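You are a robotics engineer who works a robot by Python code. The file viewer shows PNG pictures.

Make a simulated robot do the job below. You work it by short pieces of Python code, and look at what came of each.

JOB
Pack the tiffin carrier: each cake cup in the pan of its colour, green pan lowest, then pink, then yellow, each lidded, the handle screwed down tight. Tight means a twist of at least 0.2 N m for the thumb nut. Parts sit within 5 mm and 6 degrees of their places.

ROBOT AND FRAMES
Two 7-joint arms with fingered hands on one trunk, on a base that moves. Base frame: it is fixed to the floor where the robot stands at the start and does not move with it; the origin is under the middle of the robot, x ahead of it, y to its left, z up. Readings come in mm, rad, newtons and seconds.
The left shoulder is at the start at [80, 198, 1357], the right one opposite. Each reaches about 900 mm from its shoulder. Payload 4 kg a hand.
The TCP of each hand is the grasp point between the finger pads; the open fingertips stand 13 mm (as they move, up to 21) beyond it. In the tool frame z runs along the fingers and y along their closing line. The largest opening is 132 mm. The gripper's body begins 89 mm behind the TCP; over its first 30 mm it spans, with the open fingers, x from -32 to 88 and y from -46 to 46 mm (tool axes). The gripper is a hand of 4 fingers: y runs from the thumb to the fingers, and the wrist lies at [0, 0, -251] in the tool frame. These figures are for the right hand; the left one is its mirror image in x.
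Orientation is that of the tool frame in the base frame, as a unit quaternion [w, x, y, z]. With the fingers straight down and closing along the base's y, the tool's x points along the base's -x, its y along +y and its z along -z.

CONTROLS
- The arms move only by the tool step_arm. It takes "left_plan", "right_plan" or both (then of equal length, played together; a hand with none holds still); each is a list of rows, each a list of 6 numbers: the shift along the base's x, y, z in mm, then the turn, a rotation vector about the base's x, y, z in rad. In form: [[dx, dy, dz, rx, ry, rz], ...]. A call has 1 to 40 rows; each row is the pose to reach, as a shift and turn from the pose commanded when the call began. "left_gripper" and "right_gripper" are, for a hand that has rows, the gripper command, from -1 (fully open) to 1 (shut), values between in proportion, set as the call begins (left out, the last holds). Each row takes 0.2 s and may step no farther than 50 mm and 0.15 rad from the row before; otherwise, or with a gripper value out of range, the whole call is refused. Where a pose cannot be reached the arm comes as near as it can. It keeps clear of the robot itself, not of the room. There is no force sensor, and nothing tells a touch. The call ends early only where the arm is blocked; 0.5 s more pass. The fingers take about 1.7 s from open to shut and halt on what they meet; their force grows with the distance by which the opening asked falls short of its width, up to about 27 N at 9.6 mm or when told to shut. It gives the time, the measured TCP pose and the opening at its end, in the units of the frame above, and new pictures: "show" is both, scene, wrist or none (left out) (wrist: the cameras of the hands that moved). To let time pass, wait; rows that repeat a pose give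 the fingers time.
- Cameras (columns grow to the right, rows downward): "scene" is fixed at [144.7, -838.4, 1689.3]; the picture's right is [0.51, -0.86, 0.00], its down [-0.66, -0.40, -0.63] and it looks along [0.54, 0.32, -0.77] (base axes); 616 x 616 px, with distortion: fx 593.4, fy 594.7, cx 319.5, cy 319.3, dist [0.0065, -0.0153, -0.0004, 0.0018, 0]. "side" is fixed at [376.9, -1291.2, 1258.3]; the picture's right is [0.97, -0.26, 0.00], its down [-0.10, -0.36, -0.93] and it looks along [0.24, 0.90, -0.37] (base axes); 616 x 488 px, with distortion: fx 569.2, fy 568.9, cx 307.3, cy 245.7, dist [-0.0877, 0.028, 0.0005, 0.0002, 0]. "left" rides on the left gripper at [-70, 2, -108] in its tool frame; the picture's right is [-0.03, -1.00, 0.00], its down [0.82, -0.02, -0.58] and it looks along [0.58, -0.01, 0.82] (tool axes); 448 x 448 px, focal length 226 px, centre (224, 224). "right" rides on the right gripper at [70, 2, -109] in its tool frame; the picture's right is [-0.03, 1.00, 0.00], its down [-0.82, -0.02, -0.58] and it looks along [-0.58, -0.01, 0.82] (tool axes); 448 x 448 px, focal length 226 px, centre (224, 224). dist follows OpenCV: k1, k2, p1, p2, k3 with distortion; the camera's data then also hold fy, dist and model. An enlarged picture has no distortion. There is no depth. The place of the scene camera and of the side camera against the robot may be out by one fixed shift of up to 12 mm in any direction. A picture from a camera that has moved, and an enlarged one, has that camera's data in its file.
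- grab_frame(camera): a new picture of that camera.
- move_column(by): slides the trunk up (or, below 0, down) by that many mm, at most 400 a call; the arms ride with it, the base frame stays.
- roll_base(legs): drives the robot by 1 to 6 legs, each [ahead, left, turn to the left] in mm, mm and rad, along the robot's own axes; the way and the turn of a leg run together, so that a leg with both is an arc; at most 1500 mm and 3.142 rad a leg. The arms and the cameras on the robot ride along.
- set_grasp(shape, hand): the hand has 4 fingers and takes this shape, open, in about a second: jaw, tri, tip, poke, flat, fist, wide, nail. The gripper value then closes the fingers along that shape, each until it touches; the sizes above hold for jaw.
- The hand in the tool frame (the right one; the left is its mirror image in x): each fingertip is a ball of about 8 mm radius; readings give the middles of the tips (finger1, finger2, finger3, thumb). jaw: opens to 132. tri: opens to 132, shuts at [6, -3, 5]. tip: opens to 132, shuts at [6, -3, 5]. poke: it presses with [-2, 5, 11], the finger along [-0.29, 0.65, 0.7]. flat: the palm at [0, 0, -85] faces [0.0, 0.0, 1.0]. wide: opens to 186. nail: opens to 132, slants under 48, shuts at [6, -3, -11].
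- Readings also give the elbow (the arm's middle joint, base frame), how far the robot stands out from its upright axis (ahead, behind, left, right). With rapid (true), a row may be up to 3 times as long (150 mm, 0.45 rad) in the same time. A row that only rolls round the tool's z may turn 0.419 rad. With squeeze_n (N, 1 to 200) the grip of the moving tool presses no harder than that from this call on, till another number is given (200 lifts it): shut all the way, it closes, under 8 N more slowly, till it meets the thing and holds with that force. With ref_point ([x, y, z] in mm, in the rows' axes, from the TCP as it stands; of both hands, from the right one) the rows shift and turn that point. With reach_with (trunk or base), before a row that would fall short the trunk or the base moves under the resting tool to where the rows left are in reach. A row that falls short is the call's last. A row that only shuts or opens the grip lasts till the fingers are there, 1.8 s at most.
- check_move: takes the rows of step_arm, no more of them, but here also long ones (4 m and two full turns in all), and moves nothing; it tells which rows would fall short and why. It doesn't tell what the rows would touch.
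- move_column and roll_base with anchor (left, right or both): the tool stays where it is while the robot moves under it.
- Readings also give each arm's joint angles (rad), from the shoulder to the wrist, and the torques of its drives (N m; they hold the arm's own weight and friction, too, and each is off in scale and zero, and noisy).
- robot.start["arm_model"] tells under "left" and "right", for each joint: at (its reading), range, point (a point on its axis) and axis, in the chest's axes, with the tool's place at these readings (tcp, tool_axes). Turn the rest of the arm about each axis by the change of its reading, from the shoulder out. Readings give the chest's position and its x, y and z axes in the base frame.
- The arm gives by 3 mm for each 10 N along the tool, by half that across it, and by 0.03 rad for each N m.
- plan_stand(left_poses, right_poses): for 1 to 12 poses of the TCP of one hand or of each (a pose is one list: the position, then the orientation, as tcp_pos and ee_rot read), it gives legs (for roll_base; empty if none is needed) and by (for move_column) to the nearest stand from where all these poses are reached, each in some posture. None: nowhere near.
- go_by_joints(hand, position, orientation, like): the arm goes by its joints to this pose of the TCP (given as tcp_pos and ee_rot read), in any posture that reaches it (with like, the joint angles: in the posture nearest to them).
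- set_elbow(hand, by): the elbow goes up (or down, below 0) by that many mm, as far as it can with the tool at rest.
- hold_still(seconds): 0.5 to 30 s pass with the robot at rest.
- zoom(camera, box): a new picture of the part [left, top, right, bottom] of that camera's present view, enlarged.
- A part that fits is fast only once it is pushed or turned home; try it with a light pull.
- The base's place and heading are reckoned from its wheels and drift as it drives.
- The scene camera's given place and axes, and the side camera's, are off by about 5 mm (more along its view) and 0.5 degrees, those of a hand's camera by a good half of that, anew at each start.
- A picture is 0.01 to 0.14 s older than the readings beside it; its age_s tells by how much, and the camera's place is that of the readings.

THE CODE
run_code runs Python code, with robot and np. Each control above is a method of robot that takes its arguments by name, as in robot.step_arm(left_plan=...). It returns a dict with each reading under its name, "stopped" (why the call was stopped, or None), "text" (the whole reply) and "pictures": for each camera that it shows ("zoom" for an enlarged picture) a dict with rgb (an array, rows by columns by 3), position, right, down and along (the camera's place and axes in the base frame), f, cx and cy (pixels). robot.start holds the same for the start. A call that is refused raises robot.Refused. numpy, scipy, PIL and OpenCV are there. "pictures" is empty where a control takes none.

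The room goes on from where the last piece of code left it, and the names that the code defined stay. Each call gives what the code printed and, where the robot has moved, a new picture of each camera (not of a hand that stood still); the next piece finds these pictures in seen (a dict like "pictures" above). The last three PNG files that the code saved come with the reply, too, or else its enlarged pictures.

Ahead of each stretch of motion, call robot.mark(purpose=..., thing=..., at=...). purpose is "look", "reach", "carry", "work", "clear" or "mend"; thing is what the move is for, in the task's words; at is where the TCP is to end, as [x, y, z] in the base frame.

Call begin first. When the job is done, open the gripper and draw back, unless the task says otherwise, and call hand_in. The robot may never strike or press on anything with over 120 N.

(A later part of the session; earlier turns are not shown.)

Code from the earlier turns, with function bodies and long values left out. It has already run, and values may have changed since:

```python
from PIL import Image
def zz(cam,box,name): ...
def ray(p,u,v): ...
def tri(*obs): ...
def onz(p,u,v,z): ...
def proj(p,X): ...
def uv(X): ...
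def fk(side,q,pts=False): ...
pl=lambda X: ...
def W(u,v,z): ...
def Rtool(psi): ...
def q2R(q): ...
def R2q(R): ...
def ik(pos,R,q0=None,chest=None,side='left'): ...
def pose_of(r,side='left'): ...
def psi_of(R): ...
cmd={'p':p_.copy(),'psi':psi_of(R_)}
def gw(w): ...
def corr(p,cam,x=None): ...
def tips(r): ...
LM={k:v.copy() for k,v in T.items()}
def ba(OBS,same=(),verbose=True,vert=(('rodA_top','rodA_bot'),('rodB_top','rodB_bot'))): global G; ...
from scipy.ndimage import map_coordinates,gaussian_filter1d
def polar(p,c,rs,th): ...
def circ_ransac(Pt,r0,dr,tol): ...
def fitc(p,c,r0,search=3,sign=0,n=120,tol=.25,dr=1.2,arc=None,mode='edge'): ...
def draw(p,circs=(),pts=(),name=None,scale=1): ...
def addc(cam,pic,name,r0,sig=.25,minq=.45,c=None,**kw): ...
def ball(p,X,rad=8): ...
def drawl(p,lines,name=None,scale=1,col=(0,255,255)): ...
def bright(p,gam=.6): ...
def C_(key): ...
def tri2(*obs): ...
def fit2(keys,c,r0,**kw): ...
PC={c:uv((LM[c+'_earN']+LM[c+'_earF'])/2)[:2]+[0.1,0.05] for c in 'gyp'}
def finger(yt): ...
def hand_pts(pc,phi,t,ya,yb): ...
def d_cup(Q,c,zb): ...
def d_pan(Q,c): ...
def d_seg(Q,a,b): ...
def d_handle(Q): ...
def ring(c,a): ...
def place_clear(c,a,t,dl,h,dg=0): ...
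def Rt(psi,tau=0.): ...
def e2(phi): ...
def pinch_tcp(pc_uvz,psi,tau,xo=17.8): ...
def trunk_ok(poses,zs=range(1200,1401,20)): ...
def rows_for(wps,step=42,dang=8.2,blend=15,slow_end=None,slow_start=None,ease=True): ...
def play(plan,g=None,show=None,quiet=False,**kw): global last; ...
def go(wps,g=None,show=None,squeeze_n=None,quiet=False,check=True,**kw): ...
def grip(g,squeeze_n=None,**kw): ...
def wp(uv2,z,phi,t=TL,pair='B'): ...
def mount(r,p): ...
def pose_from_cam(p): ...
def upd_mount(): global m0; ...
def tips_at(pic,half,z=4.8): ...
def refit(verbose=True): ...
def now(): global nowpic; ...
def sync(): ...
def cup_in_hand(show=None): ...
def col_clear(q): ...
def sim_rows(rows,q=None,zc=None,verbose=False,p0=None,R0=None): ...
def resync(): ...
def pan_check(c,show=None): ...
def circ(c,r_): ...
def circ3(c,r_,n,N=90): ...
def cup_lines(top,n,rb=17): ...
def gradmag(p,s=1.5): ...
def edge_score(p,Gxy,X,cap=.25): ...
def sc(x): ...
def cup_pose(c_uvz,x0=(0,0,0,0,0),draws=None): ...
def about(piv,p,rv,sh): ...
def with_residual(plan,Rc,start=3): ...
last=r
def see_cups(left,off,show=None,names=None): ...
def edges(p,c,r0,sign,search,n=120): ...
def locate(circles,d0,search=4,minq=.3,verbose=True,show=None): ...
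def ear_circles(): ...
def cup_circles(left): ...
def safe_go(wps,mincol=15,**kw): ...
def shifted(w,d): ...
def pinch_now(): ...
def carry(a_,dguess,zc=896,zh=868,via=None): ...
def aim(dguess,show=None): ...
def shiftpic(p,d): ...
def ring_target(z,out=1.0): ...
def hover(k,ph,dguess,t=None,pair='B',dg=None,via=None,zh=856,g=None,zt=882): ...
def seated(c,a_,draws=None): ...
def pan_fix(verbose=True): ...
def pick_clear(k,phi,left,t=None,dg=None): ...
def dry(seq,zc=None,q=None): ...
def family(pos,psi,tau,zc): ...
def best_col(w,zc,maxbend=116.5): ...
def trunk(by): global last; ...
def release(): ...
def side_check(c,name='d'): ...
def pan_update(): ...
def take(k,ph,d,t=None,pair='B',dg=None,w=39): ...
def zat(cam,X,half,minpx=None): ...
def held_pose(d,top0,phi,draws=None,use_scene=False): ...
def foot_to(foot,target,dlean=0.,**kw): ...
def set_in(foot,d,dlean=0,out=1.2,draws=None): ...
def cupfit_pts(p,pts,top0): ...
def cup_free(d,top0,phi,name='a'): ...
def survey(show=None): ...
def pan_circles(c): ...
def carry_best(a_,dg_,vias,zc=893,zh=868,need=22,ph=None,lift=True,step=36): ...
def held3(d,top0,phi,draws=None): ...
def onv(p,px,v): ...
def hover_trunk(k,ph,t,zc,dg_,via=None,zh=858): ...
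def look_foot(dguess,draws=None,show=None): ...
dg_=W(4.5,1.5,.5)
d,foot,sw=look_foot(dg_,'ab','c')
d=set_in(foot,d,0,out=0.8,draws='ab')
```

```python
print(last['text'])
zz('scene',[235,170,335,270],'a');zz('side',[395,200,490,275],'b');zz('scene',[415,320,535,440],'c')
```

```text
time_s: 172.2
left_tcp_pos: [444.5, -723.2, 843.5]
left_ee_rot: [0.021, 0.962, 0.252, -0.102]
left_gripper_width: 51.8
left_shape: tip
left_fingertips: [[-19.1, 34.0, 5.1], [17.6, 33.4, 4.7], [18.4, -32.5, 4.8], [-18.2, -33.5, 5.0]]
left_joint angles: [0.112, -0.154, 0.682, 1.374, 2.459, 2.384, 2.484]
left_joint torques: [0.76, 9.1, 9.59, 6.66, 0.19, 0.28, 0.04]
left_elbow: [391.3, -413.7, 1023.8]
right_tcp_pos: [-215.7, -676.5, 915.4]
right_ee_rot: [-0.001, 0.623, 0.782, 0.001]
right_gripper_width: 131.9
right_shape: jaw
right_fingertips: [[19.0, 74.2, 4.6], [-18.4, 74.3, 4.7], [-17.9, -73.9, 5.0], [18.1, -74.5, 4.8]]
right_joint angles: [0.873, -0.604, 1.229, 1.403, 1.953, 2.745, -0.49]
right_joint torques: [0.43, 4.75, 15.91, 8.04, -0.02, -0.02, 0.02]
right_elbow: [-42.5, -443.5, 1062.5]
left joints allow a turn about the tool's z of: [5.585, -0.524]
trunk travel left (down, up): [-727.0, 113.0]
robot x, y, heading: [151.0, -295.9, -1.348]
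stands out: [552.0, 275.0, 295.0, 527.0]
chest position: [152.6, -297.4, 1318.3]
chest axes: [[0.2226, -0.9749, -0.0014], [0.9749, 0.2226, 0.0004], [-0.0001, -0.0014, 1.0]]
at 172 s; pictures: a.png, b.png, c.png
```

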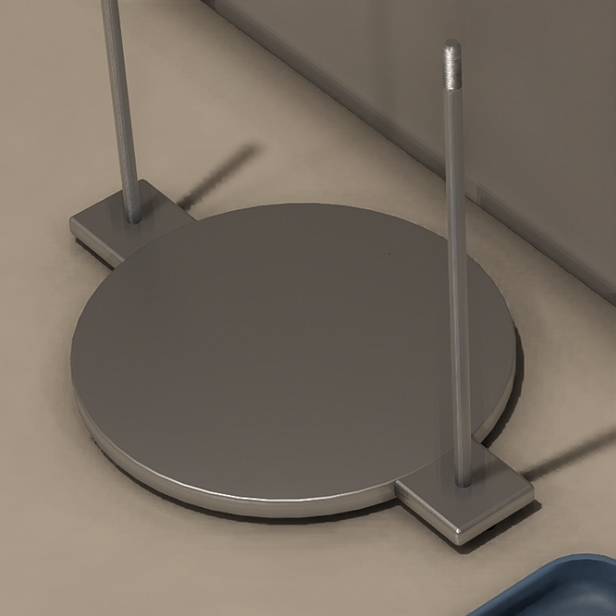

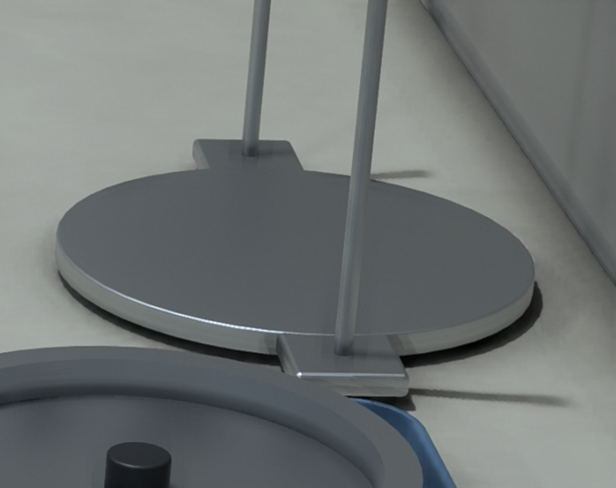

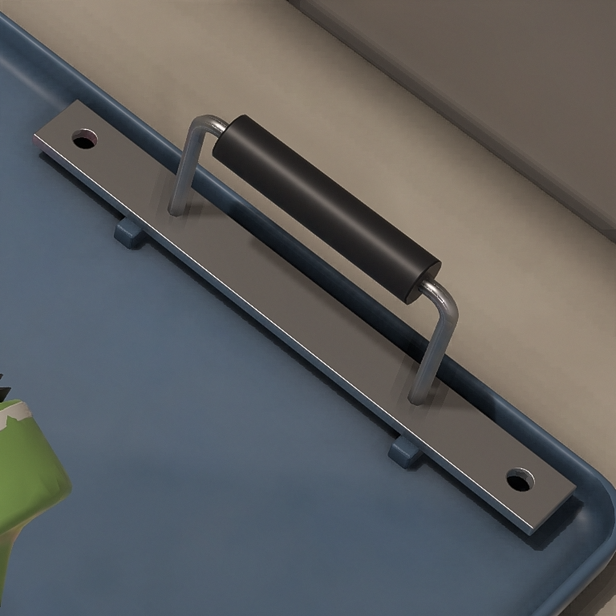

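```python
FC=(LM['rodA_top']+LM['rodB_top'])/2;fc=uv(FC)[:2];print(fc, np.degrees(np.arctan2(*(uv(LM['rodA_top']-LM['rodB_top'])[[1,0]]))))
for zc in (1290,1318,1350,1380,1410):
    print(zc,[(n,best_col(w,zc)) for n,w in [('g833',(W(*PC['g'],833),221.6,0)),('g885',(W(*PC['g'],885),221.6,0)),('g910',(W(*PC['g'],910),221.6,0)),('y833',(W(*PC['y'],833),221.6,0)),('y900',(W(*PC['y'],900),221.6,0)),('f838',(W(*fc,838),131,0)),('f1030',(W(*fc,1030),131,0)),('lid',(W(883,-184,825),180,0))]])
wps=[(cmd['p']+W(4,4,48),226.6,12),(W(675,-400,893),224,4),(W(*PC['g'],882),221.6,0)]
pl=rows_for(wps,blend=25)
for zc in (1318,1350,1380): print(zc,sim_rows(pl[0],zc=zc))
print(robot.check_move(left_plan=pl[0])['text'])
```

```text
[964.8  61.4] 91.11830809120161
1290 [('g833', 51), ('g885', 34), ('g910', 28), ('y833', 39), ('y900', -8), ('f838', 194), ('f1030', 177), ('lid', 144)]
1318 [('g833', 65), ('g885', 41), ('g910', 34), ('y833', 84), ('y900', 9), ('f838', 197), ('f1030', 178), ('lid', 138)]
1350 [('g833', 62), ('g885', 55), ('g910', 44), ('y833', 85), ('y900', 32), ('f838', 214), ('f1030', 201), ('lid', 160)]
1380 [('g833', 60), ('g885', 64), ('g910', 58), ('y833', 78), ('y900', 72), ('f838', 'far'), ('f1030', 200), ('lid', 136)]
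1410 [('g833', 59), ('g885', 61), ('g910', 63), ('y833', 88), ('y900', 79), ('f838', 'far'), ('f1030', 195), ('lid', 132)]
1318 ({'col': np.float64(-10.0), 'err': np.float64(0.0), 'speed': np.float64(0.71), 'q6': np.float64(2.65), 'elbow': np.float64(1028.0)}, array([ 1.1, -1. ,  1.2,  1.7,  2.2,  2.4,  1.3]))
1350 ({'col': np.float64(-3.0), 'err': np.float64(0.0), 'speed': np.float64(0.71), 'q6': np.float64(2.53), 'elbow': np.float64(1051.0)}, array([ 1.1, -0.9,  1.1,  1.7,  2.3,  2.3,  1.3]))
1380 ({'col': np.float64(3.0), 'err': np.float64(0.0), 'speed': np.float64(0.71), 'q6': np.float64(2.41), 'elbow': np.float64(1076.0)}, array([ 1.1, -0.8,  0.9,  1.7,  2.3,  2.2,  1.4]))
left hand would fall short: row 8, 9, 10, 11, 12, 13 (row 8: the arm would meet the robot's body; short by 9.0 mm and 0.0 rad; another posture of the arm reaches the last pose; with reach_with the robot looks for a place from which the rows are in reach)
left fingertips at the last pose, as now bent (base frame): [[591.0, -420.0, 878.0], [623.0, -404.0, 878.0], [596.0, -344.0, 879.0], [563.0, -358.0, 879.0]]
at 172 s; pictures: scene, side
```

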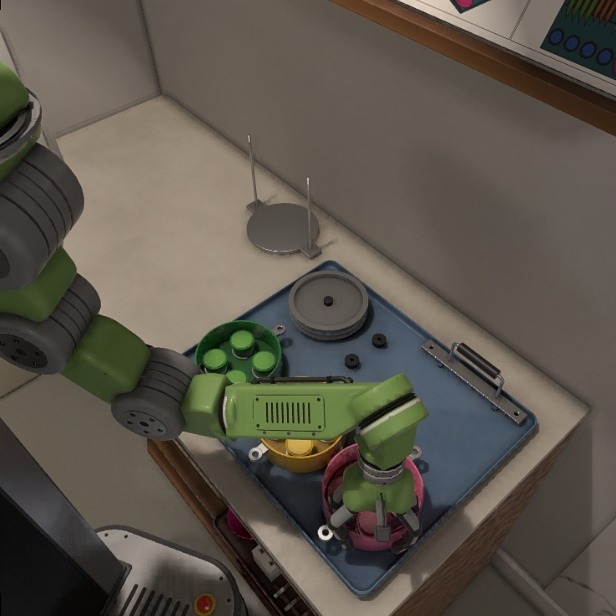

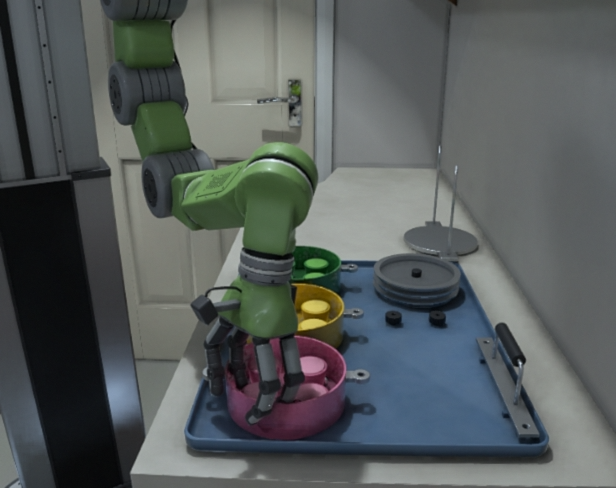

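```python
c0=dict(cmd);c0['p']=cmd['p'].copy()
cmd['p']=cmd['p']+[0,0,40]
for um in (700,730,760):
  for zc in (1358,):
    wps=[(W(um,-430,888),224,6),(W(um,-280,886),222,2),(W(*PC['g'],882),221.6,0)]
    pl=rows_for(wps,blend=70)
    q0,_=ik(cmd['p'],Rt(cmd['psi'],cmd['tau']),chest=np.r_[last['chest position'][:2],zc])
    res,q1=sim_rows(pl[0],q=q0,zc=zc);print(um,zc,res,q1.round(2),col_clear(q1).round())
cmd.update(c0)
print(family(W(*PC['g'],882),221.6,0,1358).round(2)[::4])
```

```text
700 1358 {'col': np.float64(7.0), 'err': np.float64(0.0), 'speed': np.float64(0.65), 'q6': np.float64(2.49), 'elbow': np.float64(1064.0)} [ 1.1 -0.9  1.   1.7  2.3  2.3  1.4] 36.0
730 1358 {'col': np.float64(17.0), 'err': np.float64(0.0), 'speed': np.float64(0.64), 'q6': np.float64(2.49), 'elbow': np.float64(1064.0)} [ 1.1 -0.9  1.   1.7  2.3  2.3  1.4] 36.0
760 1358 {'col': np.float64(26.0), 'err': np.float64(0.0), 'speed': np.float64(0.6), 'q6': np.float64(2.47), 'elbow': np.float64(1065.0)} [ 1.1 -0.9  1.   1.7  2.3  2.3  1.4] 37.0
[[  26.4   97.  1131.9   -1.1    1.4    1.4]
 [  30.5  101.  1110.5   -1.     1.2    1.6]
 [  35.9  105.  1089.1   -0.9    1.     1.7]
 [  43.   109.  1068.    -0.7    0.8    1.9]
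 [  52.5  113.  1047.2   -0.6    0.5    2. ]
 [  67.5  117.  1026.9   -0.3    0.1    2.3]]
at 172 s; pictures: none, as the robot has not moved
```

```python
robot.mark(purpose='clear',thing='pink cake cup',at=(cmd['p']+[0,0,42]).round().tolist())
trunk(42)
dg=W(3,-4.5,.5)
robot.mark(purpose='reach',thing='green pan',at=W(*PC['g'],882).round().tolist())
wps=[(W(755,-440,888),224,6),(W(755,-280,886),222,2),(W(*PC['g'],882)-dg,221.6,0)]
r=safe_go(wps,blend=70,mincol=18)
r=robot.set_grasp(shape='wide',hand='left');last=r
print(r['left_fingertips'],r['left_gripper_width'],r['stopped'])
pan_update();survey();side_check('p','d')
```

```text
trunk 1358.4 None [ 1.2 -0.3 41.7] [-769.0, 71.0]
t 176.6 n 14 uvz [ 675.6 -179.4  881.6] err [0.3 0.7 0.1] rot [0.2 0.3 0.1] w 52.6 chest 1360.4 None []
  servo [ 0.1 -0.1  0.5] col 41 25.0 [1.15, -0.84, 0.95, 1.73, 2.27, 2.34, 1.32]
[[-17.6, 99.7, -11.2], [17.6, 100.8, -11.6], [18.7, -101.0, -12.1], [-19.6, -99.4, -11.1]] 162.4 None
  ears moved {'g_earN': [-0.1, 0.1], 'y_earN': [-0.2, 0.3], 'y_earF': [0.0, 0.3], 'p_earN': [0.0, -0.0], 'p_earF': [-0.0, 0.1]}
   g 45 [-0.1  1.1] 18.59 0.78;   y 45 [ 1.4 -0.6] 18.59 1.0;   p 45 [-1.3 -0.7] 18.63 1.0;   y 135 [-1.2  0.2] 18.56 1.0;   p 135 [0.3 1.1] 18.61 1.0;   g 135 [-0.3 -0.2] 18.62 0.83;   y 315 [ 0.1 -0.8] 18.59 1.0;   p 315 [ 1.7 -0.1] 18.62 1.0;   g 315 [ 0.3 -0.9] 18.59 0.85;   g 225 [-0.7  0.5] 18.54 0.82;   y 225 [1.4 1.4] 18.58 1.0;   p 225 [0.2 0.2] 18.61 1.0;
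at 178 s; pictures: scene, right, left, side, d.png
```

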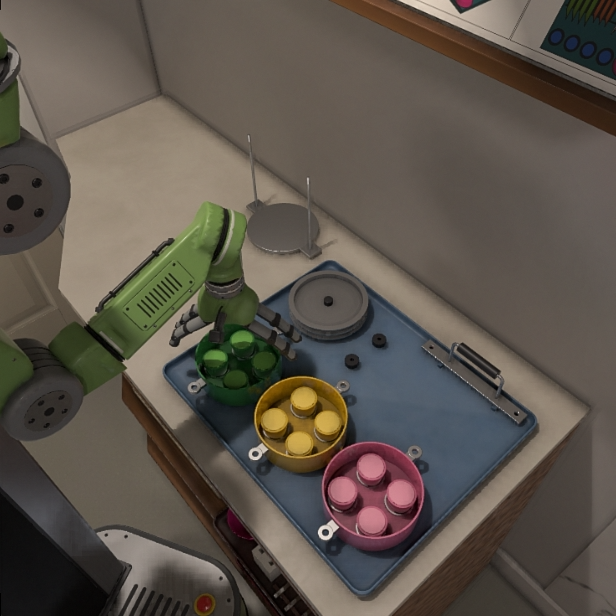

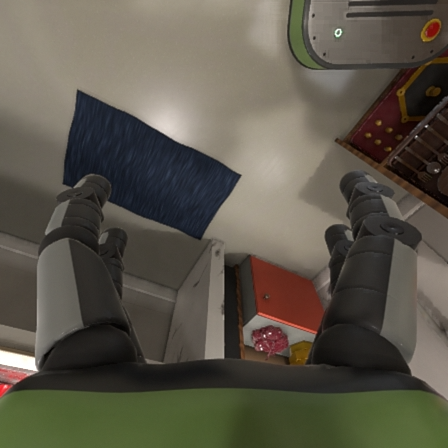

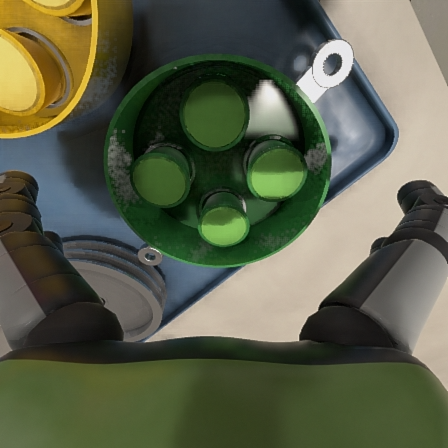

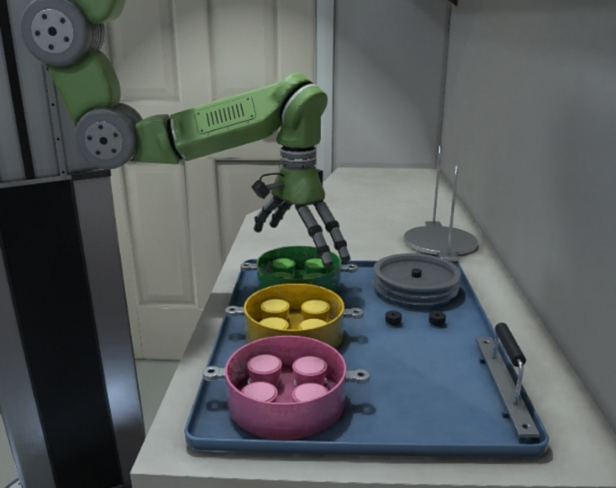

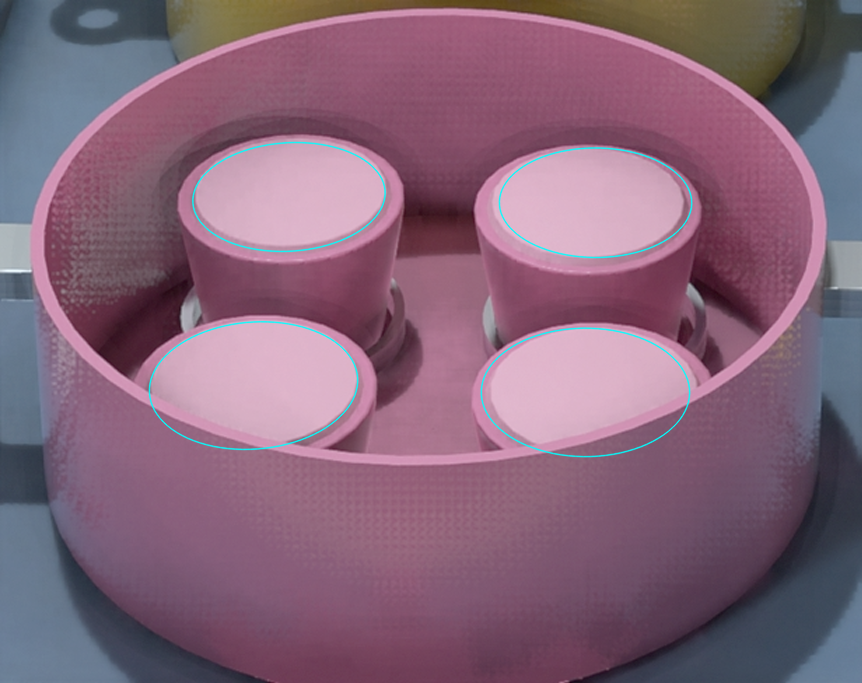

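```python
sync()
d,good=locate(pan_circles('g')+ear_circles(),dg,show='a')
p,R=now();print(uv(p+d),PC['g'],psi_of(R),R[2])
print(last['text'])
zz('side',[240,165,370,268],'b');zz('scene',[160,270,310,420],'c')
```

```text
d [ 4.2 -4.4  1.1] rimg:0.79/0.2 cupg45:0.90/0.3 cupg135:0.90/0.2 cupg225:1.00/0.2 cupg315:0.90/0.2 g_earN:0.87/0.3 g_earF:0.79/0.3
[ 677.7 -184.6  881.7] [ 678.3 -184.6] -138.24357431083195 [ 0. -0. -1.]
time_s: 177.5
left_tcp_pos: [588.7, -376.0, 882.7]
left_ee_rot: [-0.003, 0.978, 0.21, -0.001]
left_gripper_width: 162.4
left_shape: wide
left_fingertips: [[-17.6, 99.7, -11.2], [17.6, 100.8, -11.6], [18.7, -101.0, -12.1], [-19.6, -99.4, -11.1]]
left_joint angles: [1.145, -0.843, 0.953, 1.731, 2.269, 2.339, 1.326]
left_joint torques: [0.78, 1.17, 7.46, 6.94, -0.06, 0.07, 0.07]
left_elbow: [292.3, -315.7, 1089.3]
right_tcp_pos: [-216.3, -675.4, 957.2]
right_ee_rot: [-0.001, 0.623, 0.782, 0.001]
right_gripper_width: 131.9
right_shape: jaw
right_fingertips: [[19.0, 74.2, 4.6], [-18.4, 74.3, 4.7], [-17.9, -73.9, 5.0], [18.1, -74.5, 4.8]]
right_joint angles: [0.871, -0.599, 1.218, 1.407, 1.957, 2.74, -0.485]
right_joint torques: [0.58, 4.8, 16.08, 8.32, 0.0, -0.01, -0.01]
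right_elbow: [-41.3, -444.7, 1107.9]
trunk travel left (down, up): [-769.0, 71.0]
robot x, y, heading: [151.0, -295.9, -1.348]
stands out: [347.0, 275.0, 465.0, 527.0]
chest position: [152.3, -296.6, 1360.4]
chest axes: [[0.2226, -0.9749, -0.0005], [0.9749, 0.2226, 0.0003], [-0.0002, -0.0006, 1.0]]
at 178 s; pictures: a.png, b.png, c.png
```

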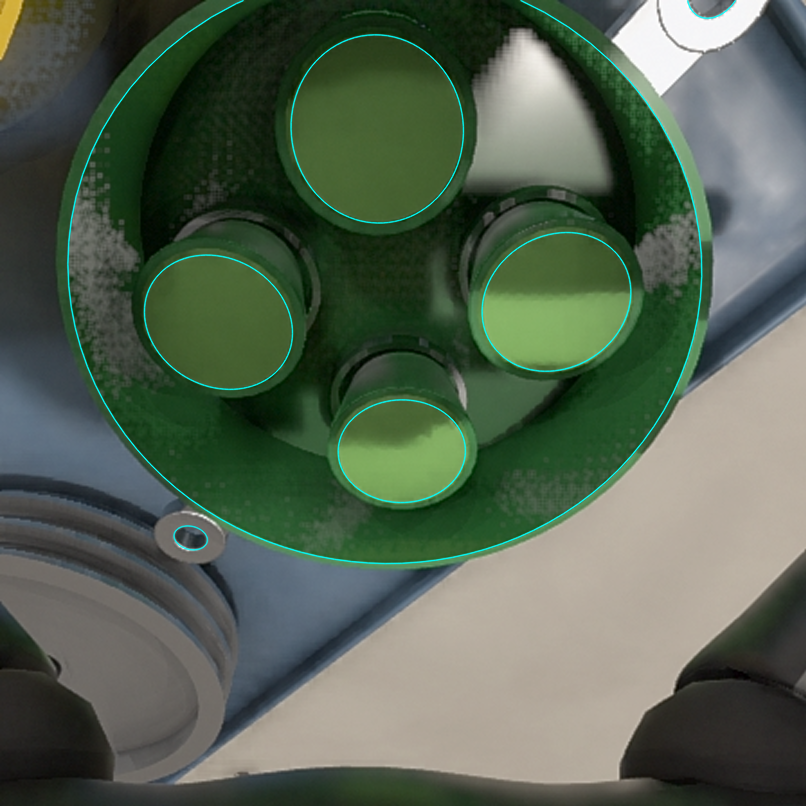

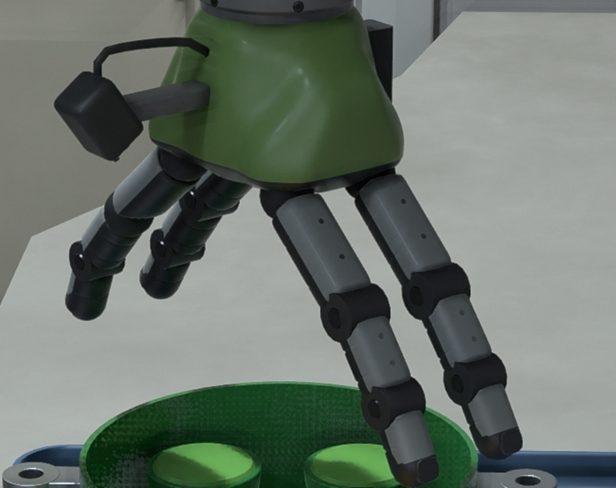

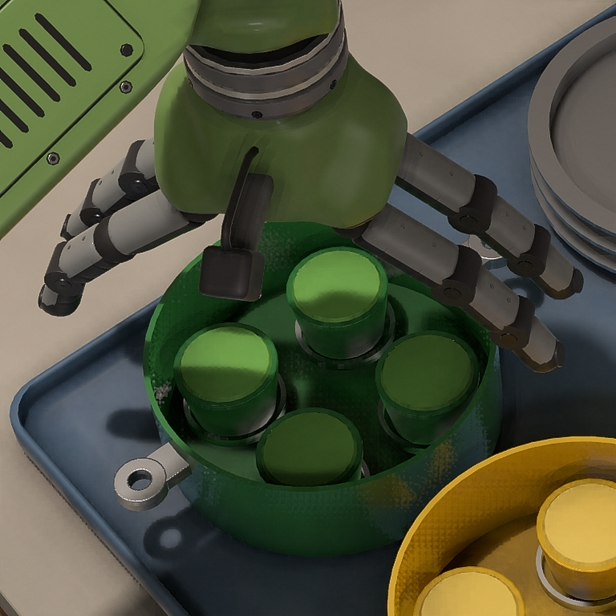

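```python
robot.mark(purpose='reach',thing='green pan',at=W(*PC['g'],845).round().tolist())
r=safe_go([(W(*PC['g'],866)-d,221.6,0)],g=1-158/93)
print(r['left_fingertips'],r['left_gripper_width'])
d,good=locate(pan_circles('g')+ear_circles(),d)
p,R=now();print(uv(p+d),PC['g'],psi_of(R),R[2])
ps=zz('side',[240,175,370,278],'b');pc=zz('scene',[160,270,310,420],'c')
```

```text
t 178.5 n 2 uvz [ 675.6 -180.   865.3] err [1.5 0.3 0.4] rot [0.2 0.3 0.1] w 161.7 chest 1360.4 None []
  servo [1.4 1.3 1.1] col 42 41.0 [1.15, -0.81, 0.9, 1.72, 2.31, 2.28, 1.36]
[[-18.8, 86.7, -2.7], [17.7, 86.3, -2.1], [18.1, -85.6, -3.0], [-19.0, -89.3, -4.0]] 161.7
  d [ 3.7 -4.8 -0.3] rimg:0.69/0.2 cupg45:0.97/0.3 cupg135:0.92/0.2 cupg225:1.00/0.2 cupg315:0.90/0.2 g_earN:0.81/0.3 g_earF:0.94/0.3
[ 679.2 -183.8  865.7] [ 678.3 -184.6] -138.2750433815857 [-0. -0. -1.]
at 178 s; pictures: scene, left, side, b.png, c.png
```

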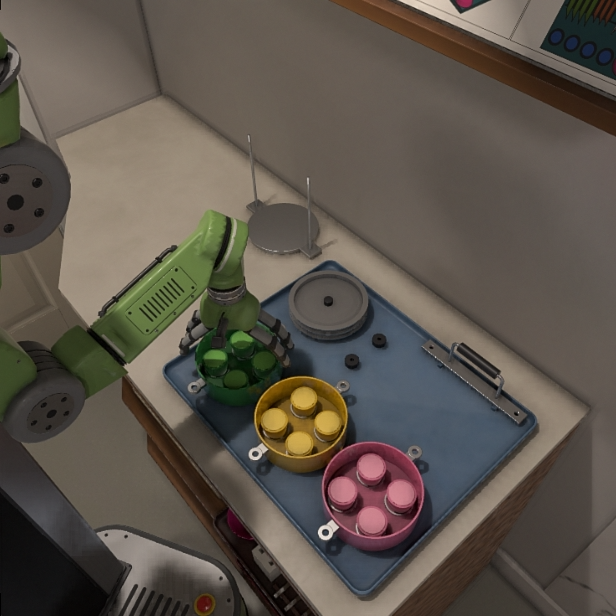

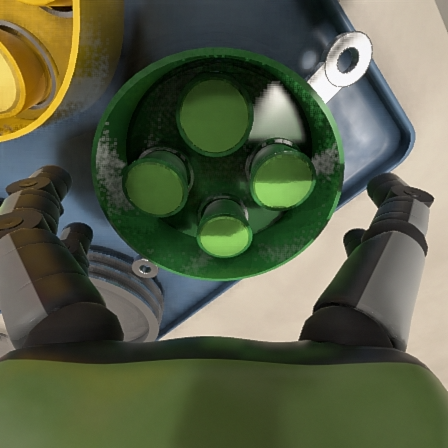

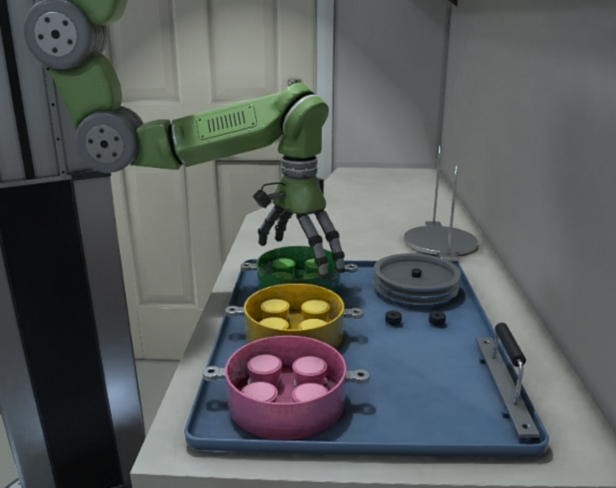

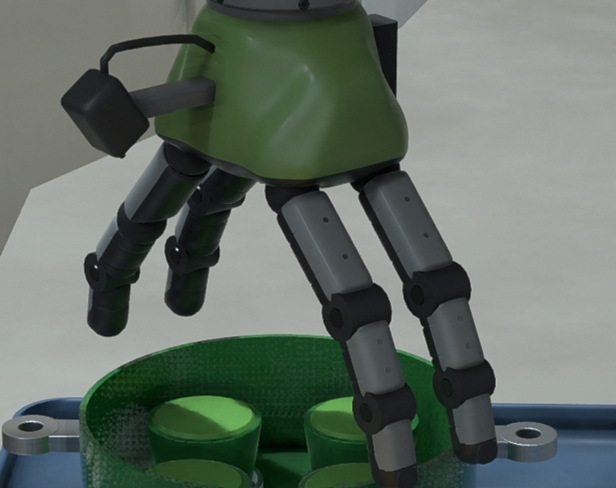

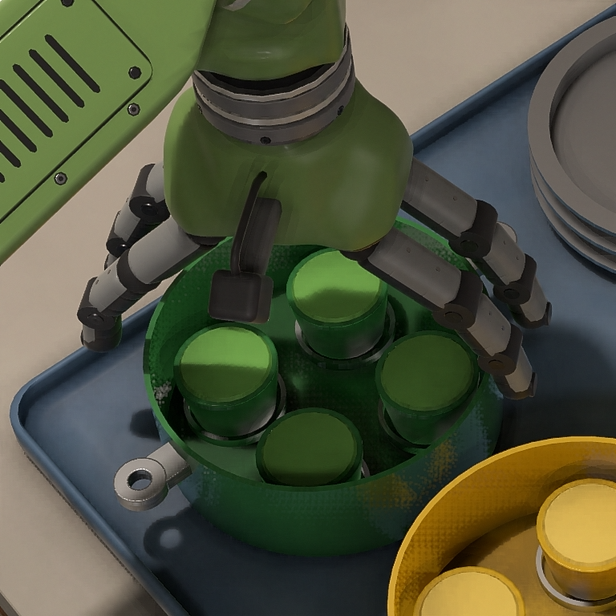

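```python
p,R=now();pt=p+d
def on_tool_x(pic,u_,v_,x):
    o,dr=ray(pic,u_,v_);o=R.T@(o-pt);dr=R.T@dr;return o+dr*(x-o[0])/dr[0]
a=corr(ps,'side');b=corr(pc,'scene')
for nm,px,x in [('PIP',(337,317),-28),('DIP',(369,409),-27),('tip',(393,468),-18),('PIP2',(418,294),8),('DIP2',(452,383),9),('tip2',(476,441),18),('DIPL',(92,272),-27),('tipL',(108,316),-18)]: print(nm,on_tool_x(a,*px,x))
for nm,px,x in [('PIP',(449,314),-28),('DIP',(497,361),-27),('tip',(516,382),-18)]: print(nm,on_tool_x(b,*px,x))
print(tri((a,337,317),(b,449,314)),)
for X in (tri((a,337,317),(b,449,314))[0],tri((a,369,409),(b,497,361))[0]): print(R.T@(X-pt))
print(last['left_fingertips'])
```

```text
PIP [-28.   67.5 -56.4]
DIP [-27.   83.8 -27.9]
tip [-18.   86.1  -4.3]
PIP2 [  8.   67.  -55.9]
DIP2 [  9.   84.7 -28.3]
tip2 [18.  87.9 -5. ]
DIPL [-27.  -84.5 -26.2]
tipL [-18.  -88.   -4.7]
PIP [-28.   63.9 -59.4]
DIP [-27.   81.2 -30.2]
tip [-18.   86.3  -4.1]
(array([ 596.4, -447.1,  919.2]), [0.1, 0.1])
[-24.2  62.8 -54. ]
[-24.2  80.5 -26.1]
[[-18.8, 86.7, -2.7], [17.7, 86.3, -2.1], [18.1, -85.6, -3.0], [-19.0, -89.3, -4.0]]
at 178 s; pictures: none, as the robot has not moved
```

```python
r=safe_go([(W(*PC['g'],843.5)-d,221.6,0)])
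d,good=locate(pan_circles('g')+ear_circles(),d)
p,R=now();e=uv(p+d-W(*PC['g'],843.5));print(e)
if np.hypot(*e[:2])<2.5:
    r=grip(1,squeeze_n=25);sync();print(r['left_fingertips'],r['left_gripper_width'],r['left_joint torques'])
    pan_fix()
ps=zz('side',[240,185,370,288],'b');pc=zz('scene',[160,280,310,430],'c')
```

```text
t 179.4 n 2 uvz [ 675.9 -182.4  843.5] err [ 1.3 -2.5 -0.3] rot [0.4 0.4 0.1] w 158.0 chest 1360.4 None []
  servo [-1. -1. -0.] col 43 43.0 [1.14, -0.78, 0.82, 1.71, 2.36, 2.19, 1.43]
  d [ 4.  -4.3  0.4] rimg:0.65/0.2 cupg45:0.96/0.3 cupg135:0.88/0.2 cupg225:0.99/0.2 cupg315:0.86/0.2 g_earN:0.72/0.2 g_earF:1.00/0.4
[-0.7 -0.5  0.6]
t 180.5 n 1 uvz [ 674.4 -181.7  844. ] err [ 0.8 -0.8  0.3] rot [0.5 0.3 0.1] w 149.4 chest 1360.4 None []
[[-18.5, 77.5, 1.6], [18.4, 77.9, 1.6], [18.0, -78.6, 1.4], [-18.9, -77.9, 1.8]] 149.4 [0.29, 0.06, 6.14, 6.16, -0.25, 0.17, 0.03]
  ears moved {'g_earN': [-0.2, 0.2], 'g_earF': [-0.3, -0.3], 'y_earN': [-0.0, -0.1], 'y_earF': [-0.0, 0.0], 'p_earN': [0.0, -0.0], 'p_earF': [-0.0, -0.1]}
at 180 s; pictures: scene, left, side, b.png, c.png
```

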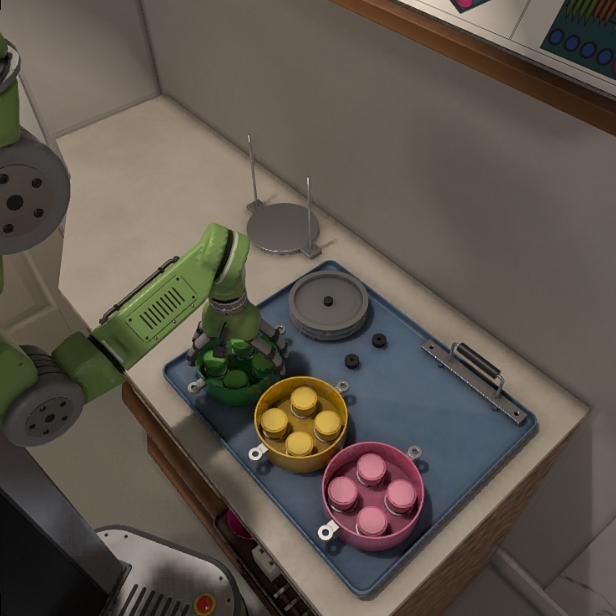

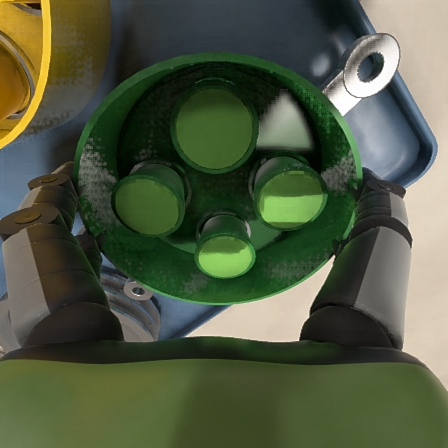

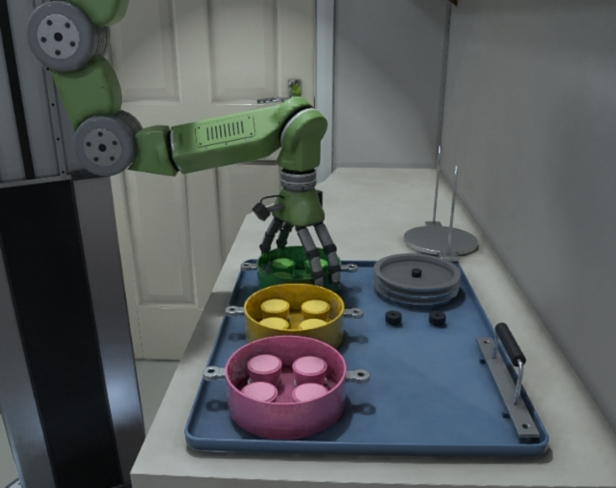

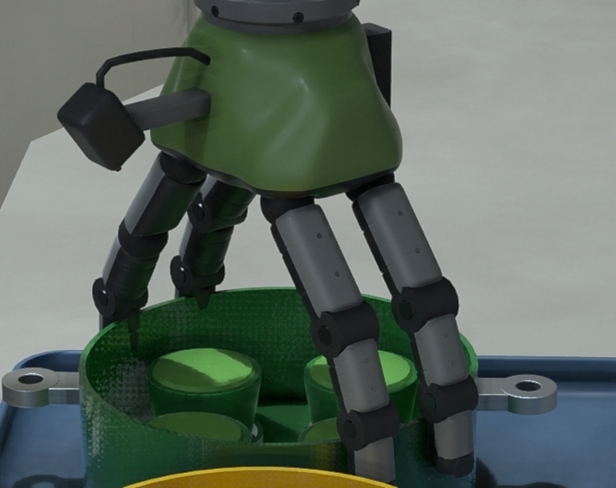

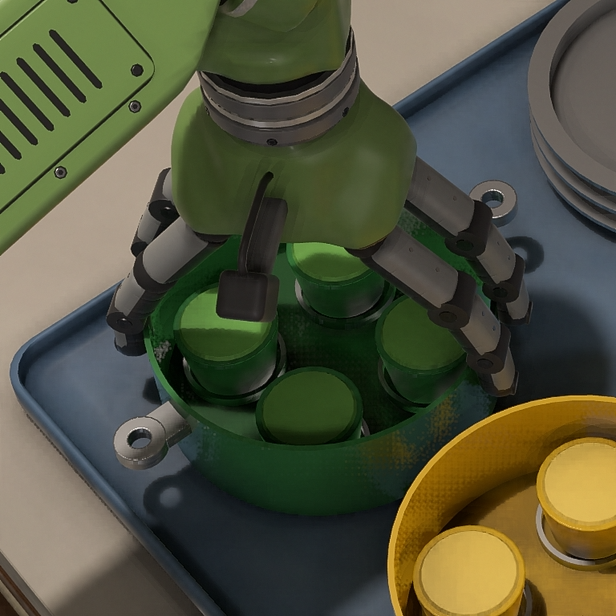

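```python
d,good=locate(pan_circles('g')+ear_circles(),d)
def camframe(pic):
    q=corr(pic,'left');return q['position'],np.stack([q['right'],q['down'],q['along']],1)
def hold_pan(c,d):
    p,R=now();H={}
    for k,X in (('N',LM[c+'_earN']),('F',LM[c+'_earF']),('C',W(*PC[c],857.5))): H[k]=R.T@(X-d-p)
    H['n']=R.T@np.array([0,0,1.]);H['px']=ear_px(H);H['c']=c
    return H
def ear_px(H):
    p,R=now();out={}
    for k in 'NF':
        X=p+R@H[k];pic=corr(zat('left',X,16),'left');o=fitc(pic,X,5.0,search=2.5,sign=1,dr=.4)
        out[k]=(None if o is None else (R.T@(o[0]-X)).round(2),None if o is None else (round(o[1],2),round(o[2],2)))
    return out
HP=hold_pan('g',d);print(HP)
def rod_plane(cam,X,half=14,span=8,show=None):
    """sideways place of an upright rod near X in one camera: (offset along s, s, width)"""
    pic=corr(zat(cam,X,half),cam);v=X-pic['position'];s=np.cross(v,[0,0,1.]);s/=np.linalg.norm(s)
    xs=np.arange(-7,7,.05);zs=np.linspace(-span,span,33)
    P=X+xs[None,:,None]*s+zs[:,None,None]*np.array([0,0,1.]);px=proj(pic,P.reshape(-1,3))
    im=np.log(pic['rgb'].astype(float)+12);I=np.stack([map_coordinates(im[:,:,k],[px[:,1]-.5,px[:,0]-.5],order=1) for k in range(3)],1).reshape(len(zs),len(xs),3)
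    g=np.linalg.norm(gaussian_filter1d(np.median(I,0),3,axis=0,order=1),axis=1);best=(0,)
    for w in np.arange(5.0,7.01,.1):
        n=int(round(w/.05));sc=np.sqrt(g[:-n]*g[n:]);j=sc.argmax()
        if sc[j]>best[0]: best=(sc[j],xs[j]+w/2,w)
    return best[1],s,best[2],best[0]
for k in ('rodA','rodB'):
    for z in (830,870,920,965):
        X=LM[k+'_top'].copy();X[2]=z;o=[rod_plane(c,X) for c in ('scene','side')]
        sol=np.linalg.solve(np.array([q[1][:2] for q in o]),[q[0] for q in o])
        print(k,z,[(round(q[0],2),round(q[2],1),round(q[3],3)) for q in o],uv(X+np.r_[sol,0]))
ims=[]
for c in ('scene','side'):
    for k in ('rodA','rodB'):
        pic=corr(zat(c,LM[k+'_top']-[0,0,8],16),c);im=drawl(bright(pic,.8),[circ(LM[k+'_top']-[0,0,17],3)]+[np.array([LM[k+'_top']+[0,0,8],LM[k+'_top']])],scale=2);h,w=im.shape[:2];ims.append(im[h//2-200:h//2+200,w//2-120:w//2+120])
Image.fromarray(np.hstack(ims)).save('a.png')
```

```text
d [ 4.9 -3.   1.2] rimg:0.67/0.2 cupg45:0.97/0.2 cupg135:0.91/0.3 cupg225:0.99/0.2 cupg315:0.87/0.2 g_earN:0.72/0.3 g_earF:0.94/0.4
{'N': array([-69.7, -59.9,  -3.2]), 'F': array([71.7, 59.4, -3.9]), 'C': array([  1.1,  -0.3, -12.5]), 'n': array([ 0., -0., -1.]), 'px': {'N': (array([ 0.1, -0.3,  0. ]), (np.float64(5.15), np.float64(0.76))), 'F': (array([-0.1,  0.3, -0. ]), (np.float64(4.65), np.float64(0.94)))}, 'c': 'g'}
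rodA 830 [(np.float64(3.5), np.float64(6.1), np.float64(0.039)), (np.float64(0.15), np.float64(5.6), np.float64(0.044))] [961.7 144.8 830. ]
rodA 870 [(np.float64(0.7), np.float64(5.7), np.float64(0.048)), (np.float64(0.25), np.float64(5.6), np.float64(0.05))] [963.1 152.1 870. ]
rodA 920 [(np.float64(0.55), np.float64(5.8), np.float64(0.038)), (np.float64(0.25), np.float64(5.7), np.float64(0.038))] [963.1 152.4 920. ]
rodA 965 [(np.float64(0.35), np.float64(5.8), np.float64(0.019)), (np.float64(0.25), np.float64(5.9), np.float64(0.025))] [963.2 153.  965. ]
rodB 830 [(np.float64(0.45), np.float64(5.8), np.float64(0.023)), (np.float64(-0.3), np.float64(5.8), np.float64(0.021))] [966. -32. 830.]
rodB 870 [(np.float64(0.25), np.float64(5.9), np.float64(0.026)), (np.float64(-0.65), np.float64(5.0), np.float64(0.012))] [965.6 -32.2 870. ]
rodB 920 [(np.float64(-0.75), np.float64(7.0), np.float64(0.018)), (np.float64(-0.15), np.float64(5.6), np.float64(0.055))] [966.7 -29.2 920. ]
rodB 965 [(np.float64(-0.2), np.float64(5.7), np.float64(0.016)), (np.float64(-0.15), np.float64(5.6), np.float64(0.027))] [966.5 -30.4 965. ]
at 180 s; pictures: a.png
```

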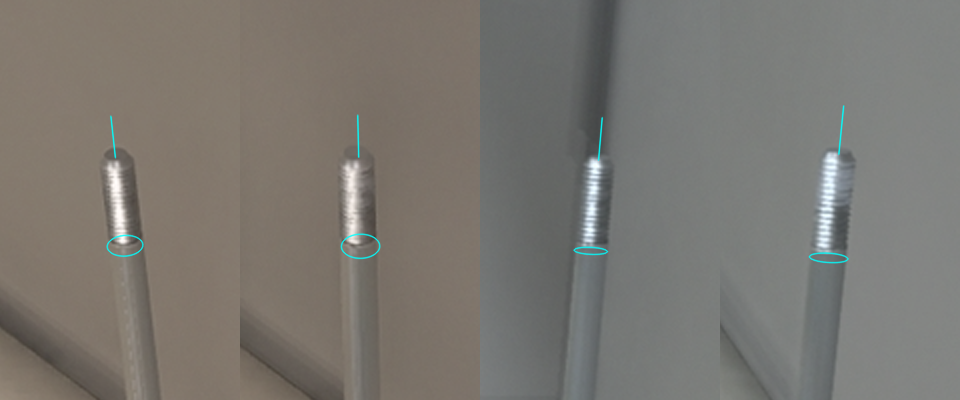

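```python
def frame_axis(): return np.degrees(np.arctan2(*(uv(LM['rodA_top']-LM['rodB_top'])[[1,0]])))
def pan_target(H,z):
    """TCP and psi that put the ears over the rods"""
    e=H['N']-H['F'];R0=Rt(131.,0);v_=uv(R0@e);psi=131+frame_axis()-np.degrees(np.arctan2(v_[1],v_[0]))
    m=Rt(psi,0)@((H['N']+H['F'])/2);P=(LM['rodA_top']+LM['rodB_top'])/2-m;P[2]=z
    return P,psi
Pt,psiF=pan_target(HP,1009);print(uv(Pt),psiF)
c=uv(cmd['p']);t=uv(Pt)
wps=[(W(c[0]+3,c[1]+2,895),221.6,0),(W(790,35,995),psiF+22,0),(W(860,t[1]-2,1017),psiF,0),(W(t[0]-15,t[1]-.3,1016),psiF,0),(Pt,psiF,0)]
pl=rows_for(wps,step=36,blend=[35,50,30,10],slow_start=(10,7),slow_end=(25,10));print(len(pl[0]),sim_rows(pl[0]),robot.check_move(left_plan=pl[0])['text'])
```

```text
[ 964.   62. 1009.] 131.27136550994555
21 ({'col': np.float64(40.0), 'err': np.float64(0.0), 'speed': np.float64(1.24), 'q6': np.float64(2.49), 'elbow': np.float64(1077.0)}, array([ 1.5,  0.7,  0.8,  0.3,  2.4,  2.2, -0.5])) every row is in reach
left fingertips at the last pose, as now bent (base frame): [[863.0, -245.0, 1007.0], [877.0, -278.0, 1007.0], [1021.0, -215.0, 1009.0], [1005.0, -182.0, 1008.0]]
at 180 s; pictures: scene, side
```

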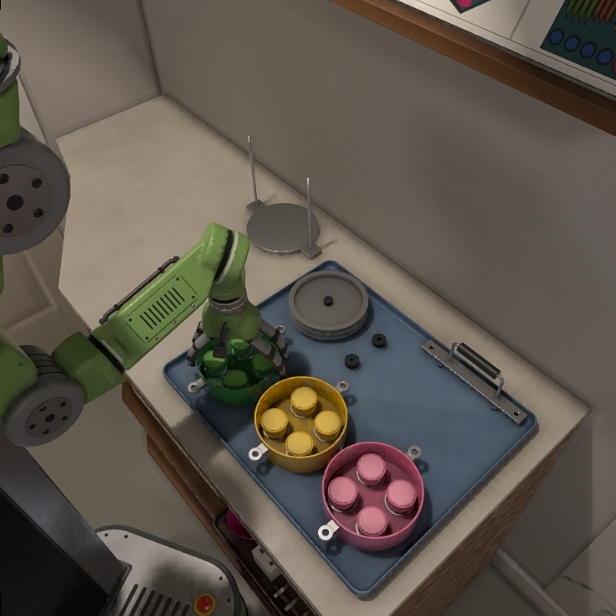

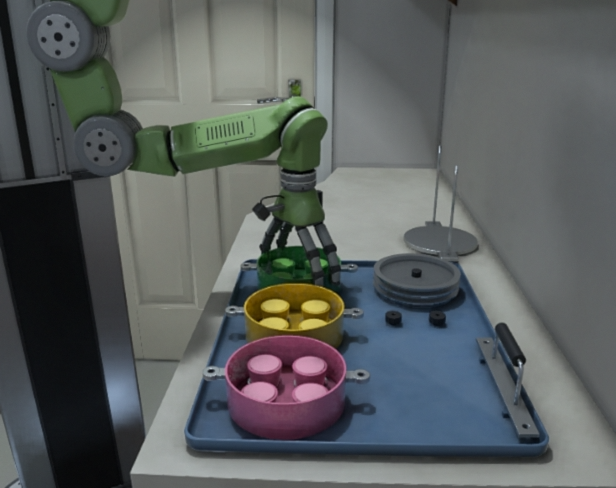

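```python
robot.mark(purpose='carry',thing='green pan',at=W(t[0],t[1],851).round().tolist())
r=safe_go([(cmd['p']+[0,0,14],221.6,0)],slow_start=(10,6))
o=ear_px(HP);print(o,r['left_fingertips'],r['left_joint torques'])
ok=all(v[0] is not None and np.linalg.norm(v[0])<1.5 for v in o.values())
if ok:
    r=safe_go(wps,step=36,blend=[25,50,30,10],slow_end=(25,10))
    print(ear_px(HP),r['left_joint torques'])
    zz('side',[385,85,505,180],'a');zz('scene',[215,90,345,220],'b')
```

```text
t 181.6 n 3 uvz [ 675.5 -181.6  859.1] err [2.7 0.9 1.3] rot [0.4 0.2 0.1] w 144.6 chest 1360.3 None []
  servo [ 0.4  1.2 -0.4] col 42 40.0 [1.14, -0.8, 0.86, 1.72, 2.33, 2.25, 1.39]
{'N': (array([ 0.2,  0.4, -0. ]), (np.float64(5.1), np.float64(0.81))), 'F': (array([ 0.5,  0.8, -0. ]), (np.float64(4.7), np.float64(0.96)))} [[-18.5, 77.5, 1.6], [18.4, 77.9, 1.6], [18.8, -77.8, 2.4], [-19.7, -78.3, 2.6]] [0.37, 1.97, 8.28, 8.17, -0.12, 0.19, 0.1]
t 186.5 n 19 uvz [ 966.8   62.2 1010.9] err [2.8 0.2 1.9] rot [ 0.2 -0.2  0.1] w 144.1 chest 1367.2 None []
  servo [2.1 1.4 1.8] col 164 40.0 [1.52, 0.68, 0.72, 0.36, 2.38, 2.18, -0.52]
{'N': (array([ 0.5,  0.7, -0. ]), (np.float64(4.99), np.float64(0.94))), 'F': (array([ 0. ,  0.9, -0. ]), (np.float64(4.66), np.float64(1.0)))} [0.49, 20.18, 13.43, 7.72, -0.16, 0.14, 0.02]
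at 186 s; pictures: scene, left, side, a.png, b.png
```

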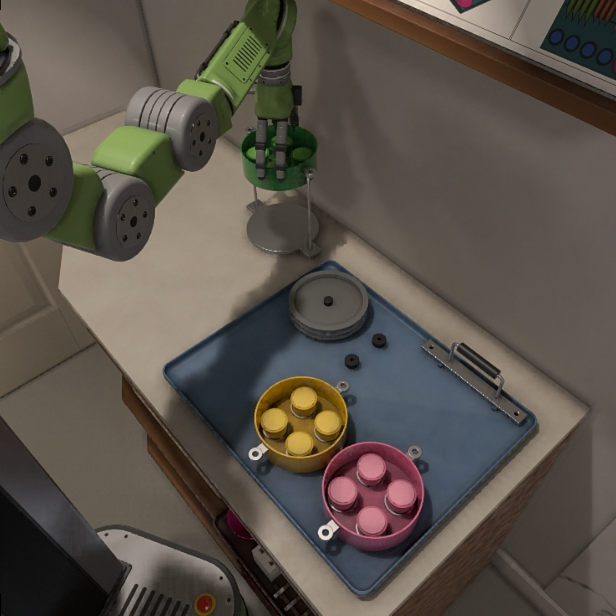

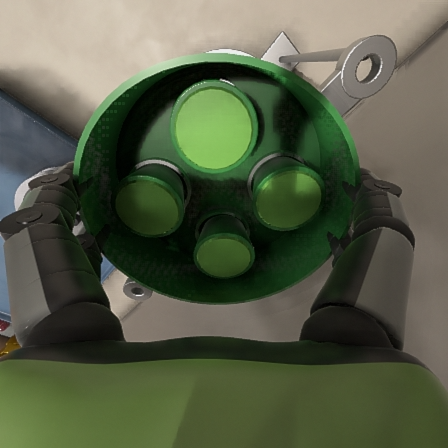

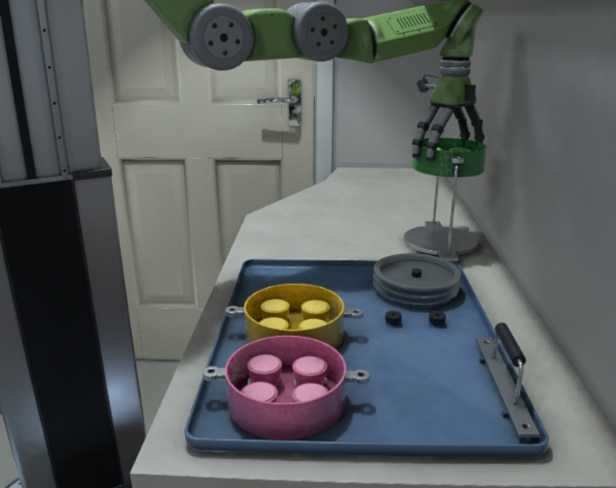

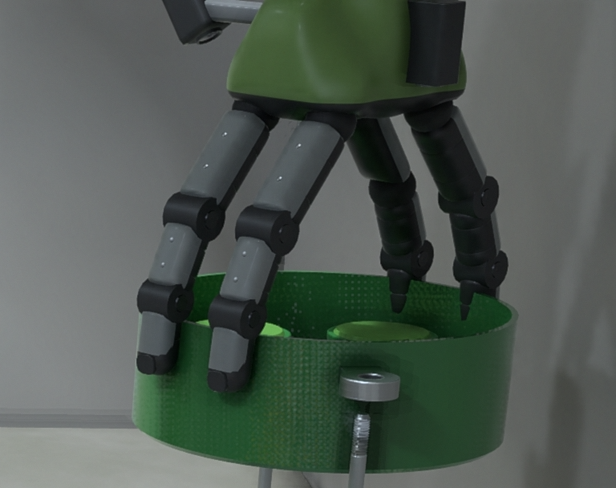

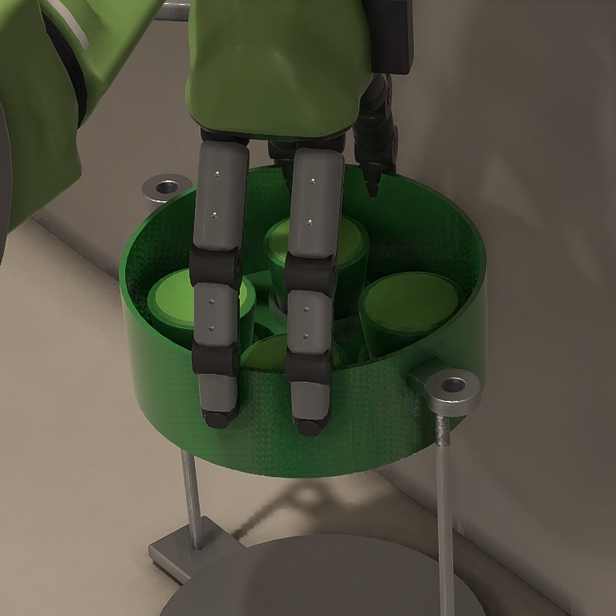

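```python
def ears_fixed(H,d,show=None):
    p,R=now();out={};ims=[]
    for k in 'NF':
        X=p+d+R@H[k];pic=corr(zat('scene',X,20),'scene');o=fitc(pic,X,10.6,search=5,sign=0,dr=.8)
        o2=fitc(pic,X if o is None else o[0],4.9,search=2.5 if o else 4.5,sign=1,dr=.5)
        print(k,uv(X),None if o is None else (uv(o[0]),round(o[1],2),round(o[2],2)),None if o2 is None else (uv(o2[0]),round(o2[1],2),round(o2[2],2)))
        out[k]=(pic,o,o2)
        ims.append(draw(bright(pic,.8),[(q[0],q[1]) for q in (o,o2) if q])[108:508,108:508])
    if show: Image.fromarray(np.hstack(ims)).save(show+'.png')
    return out
o=ears_fixed(HP,np.zeros(3),'a')
p,R=now()
pa=zz('left',[270,15,410,155],'b');pb=zz('left',[90,260,180,350],'c0')
ps=corr(zat('side',p+R@HP['F']-[0,0,8],20),'side');drawl(bright(ps,.8),[circ(p+R@HP['F'],10.6),circ(LM['rodB_top'],3)],'c')
```

```text
N [ 965.3  155.3 1014.2] (array([ 966. ,  159.2, 1014.2]), np.float64(10.45), np.float64(0.28)) (array([ 964. ,  156.8, 1014.2]), np.float64(5.88), np.float64(0.37))
F [ 968.5  -29.7 1014.4] (array([ 965.4,  -32.7, 1014.4]), np.float64(10.22), np.float64(0.37)) (array([ 967.5,  -32. , 1014.4]), np.float64(4.51), np.float64(0.32))
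at 186 s; pictures: b.png, c0.png, c.png
```

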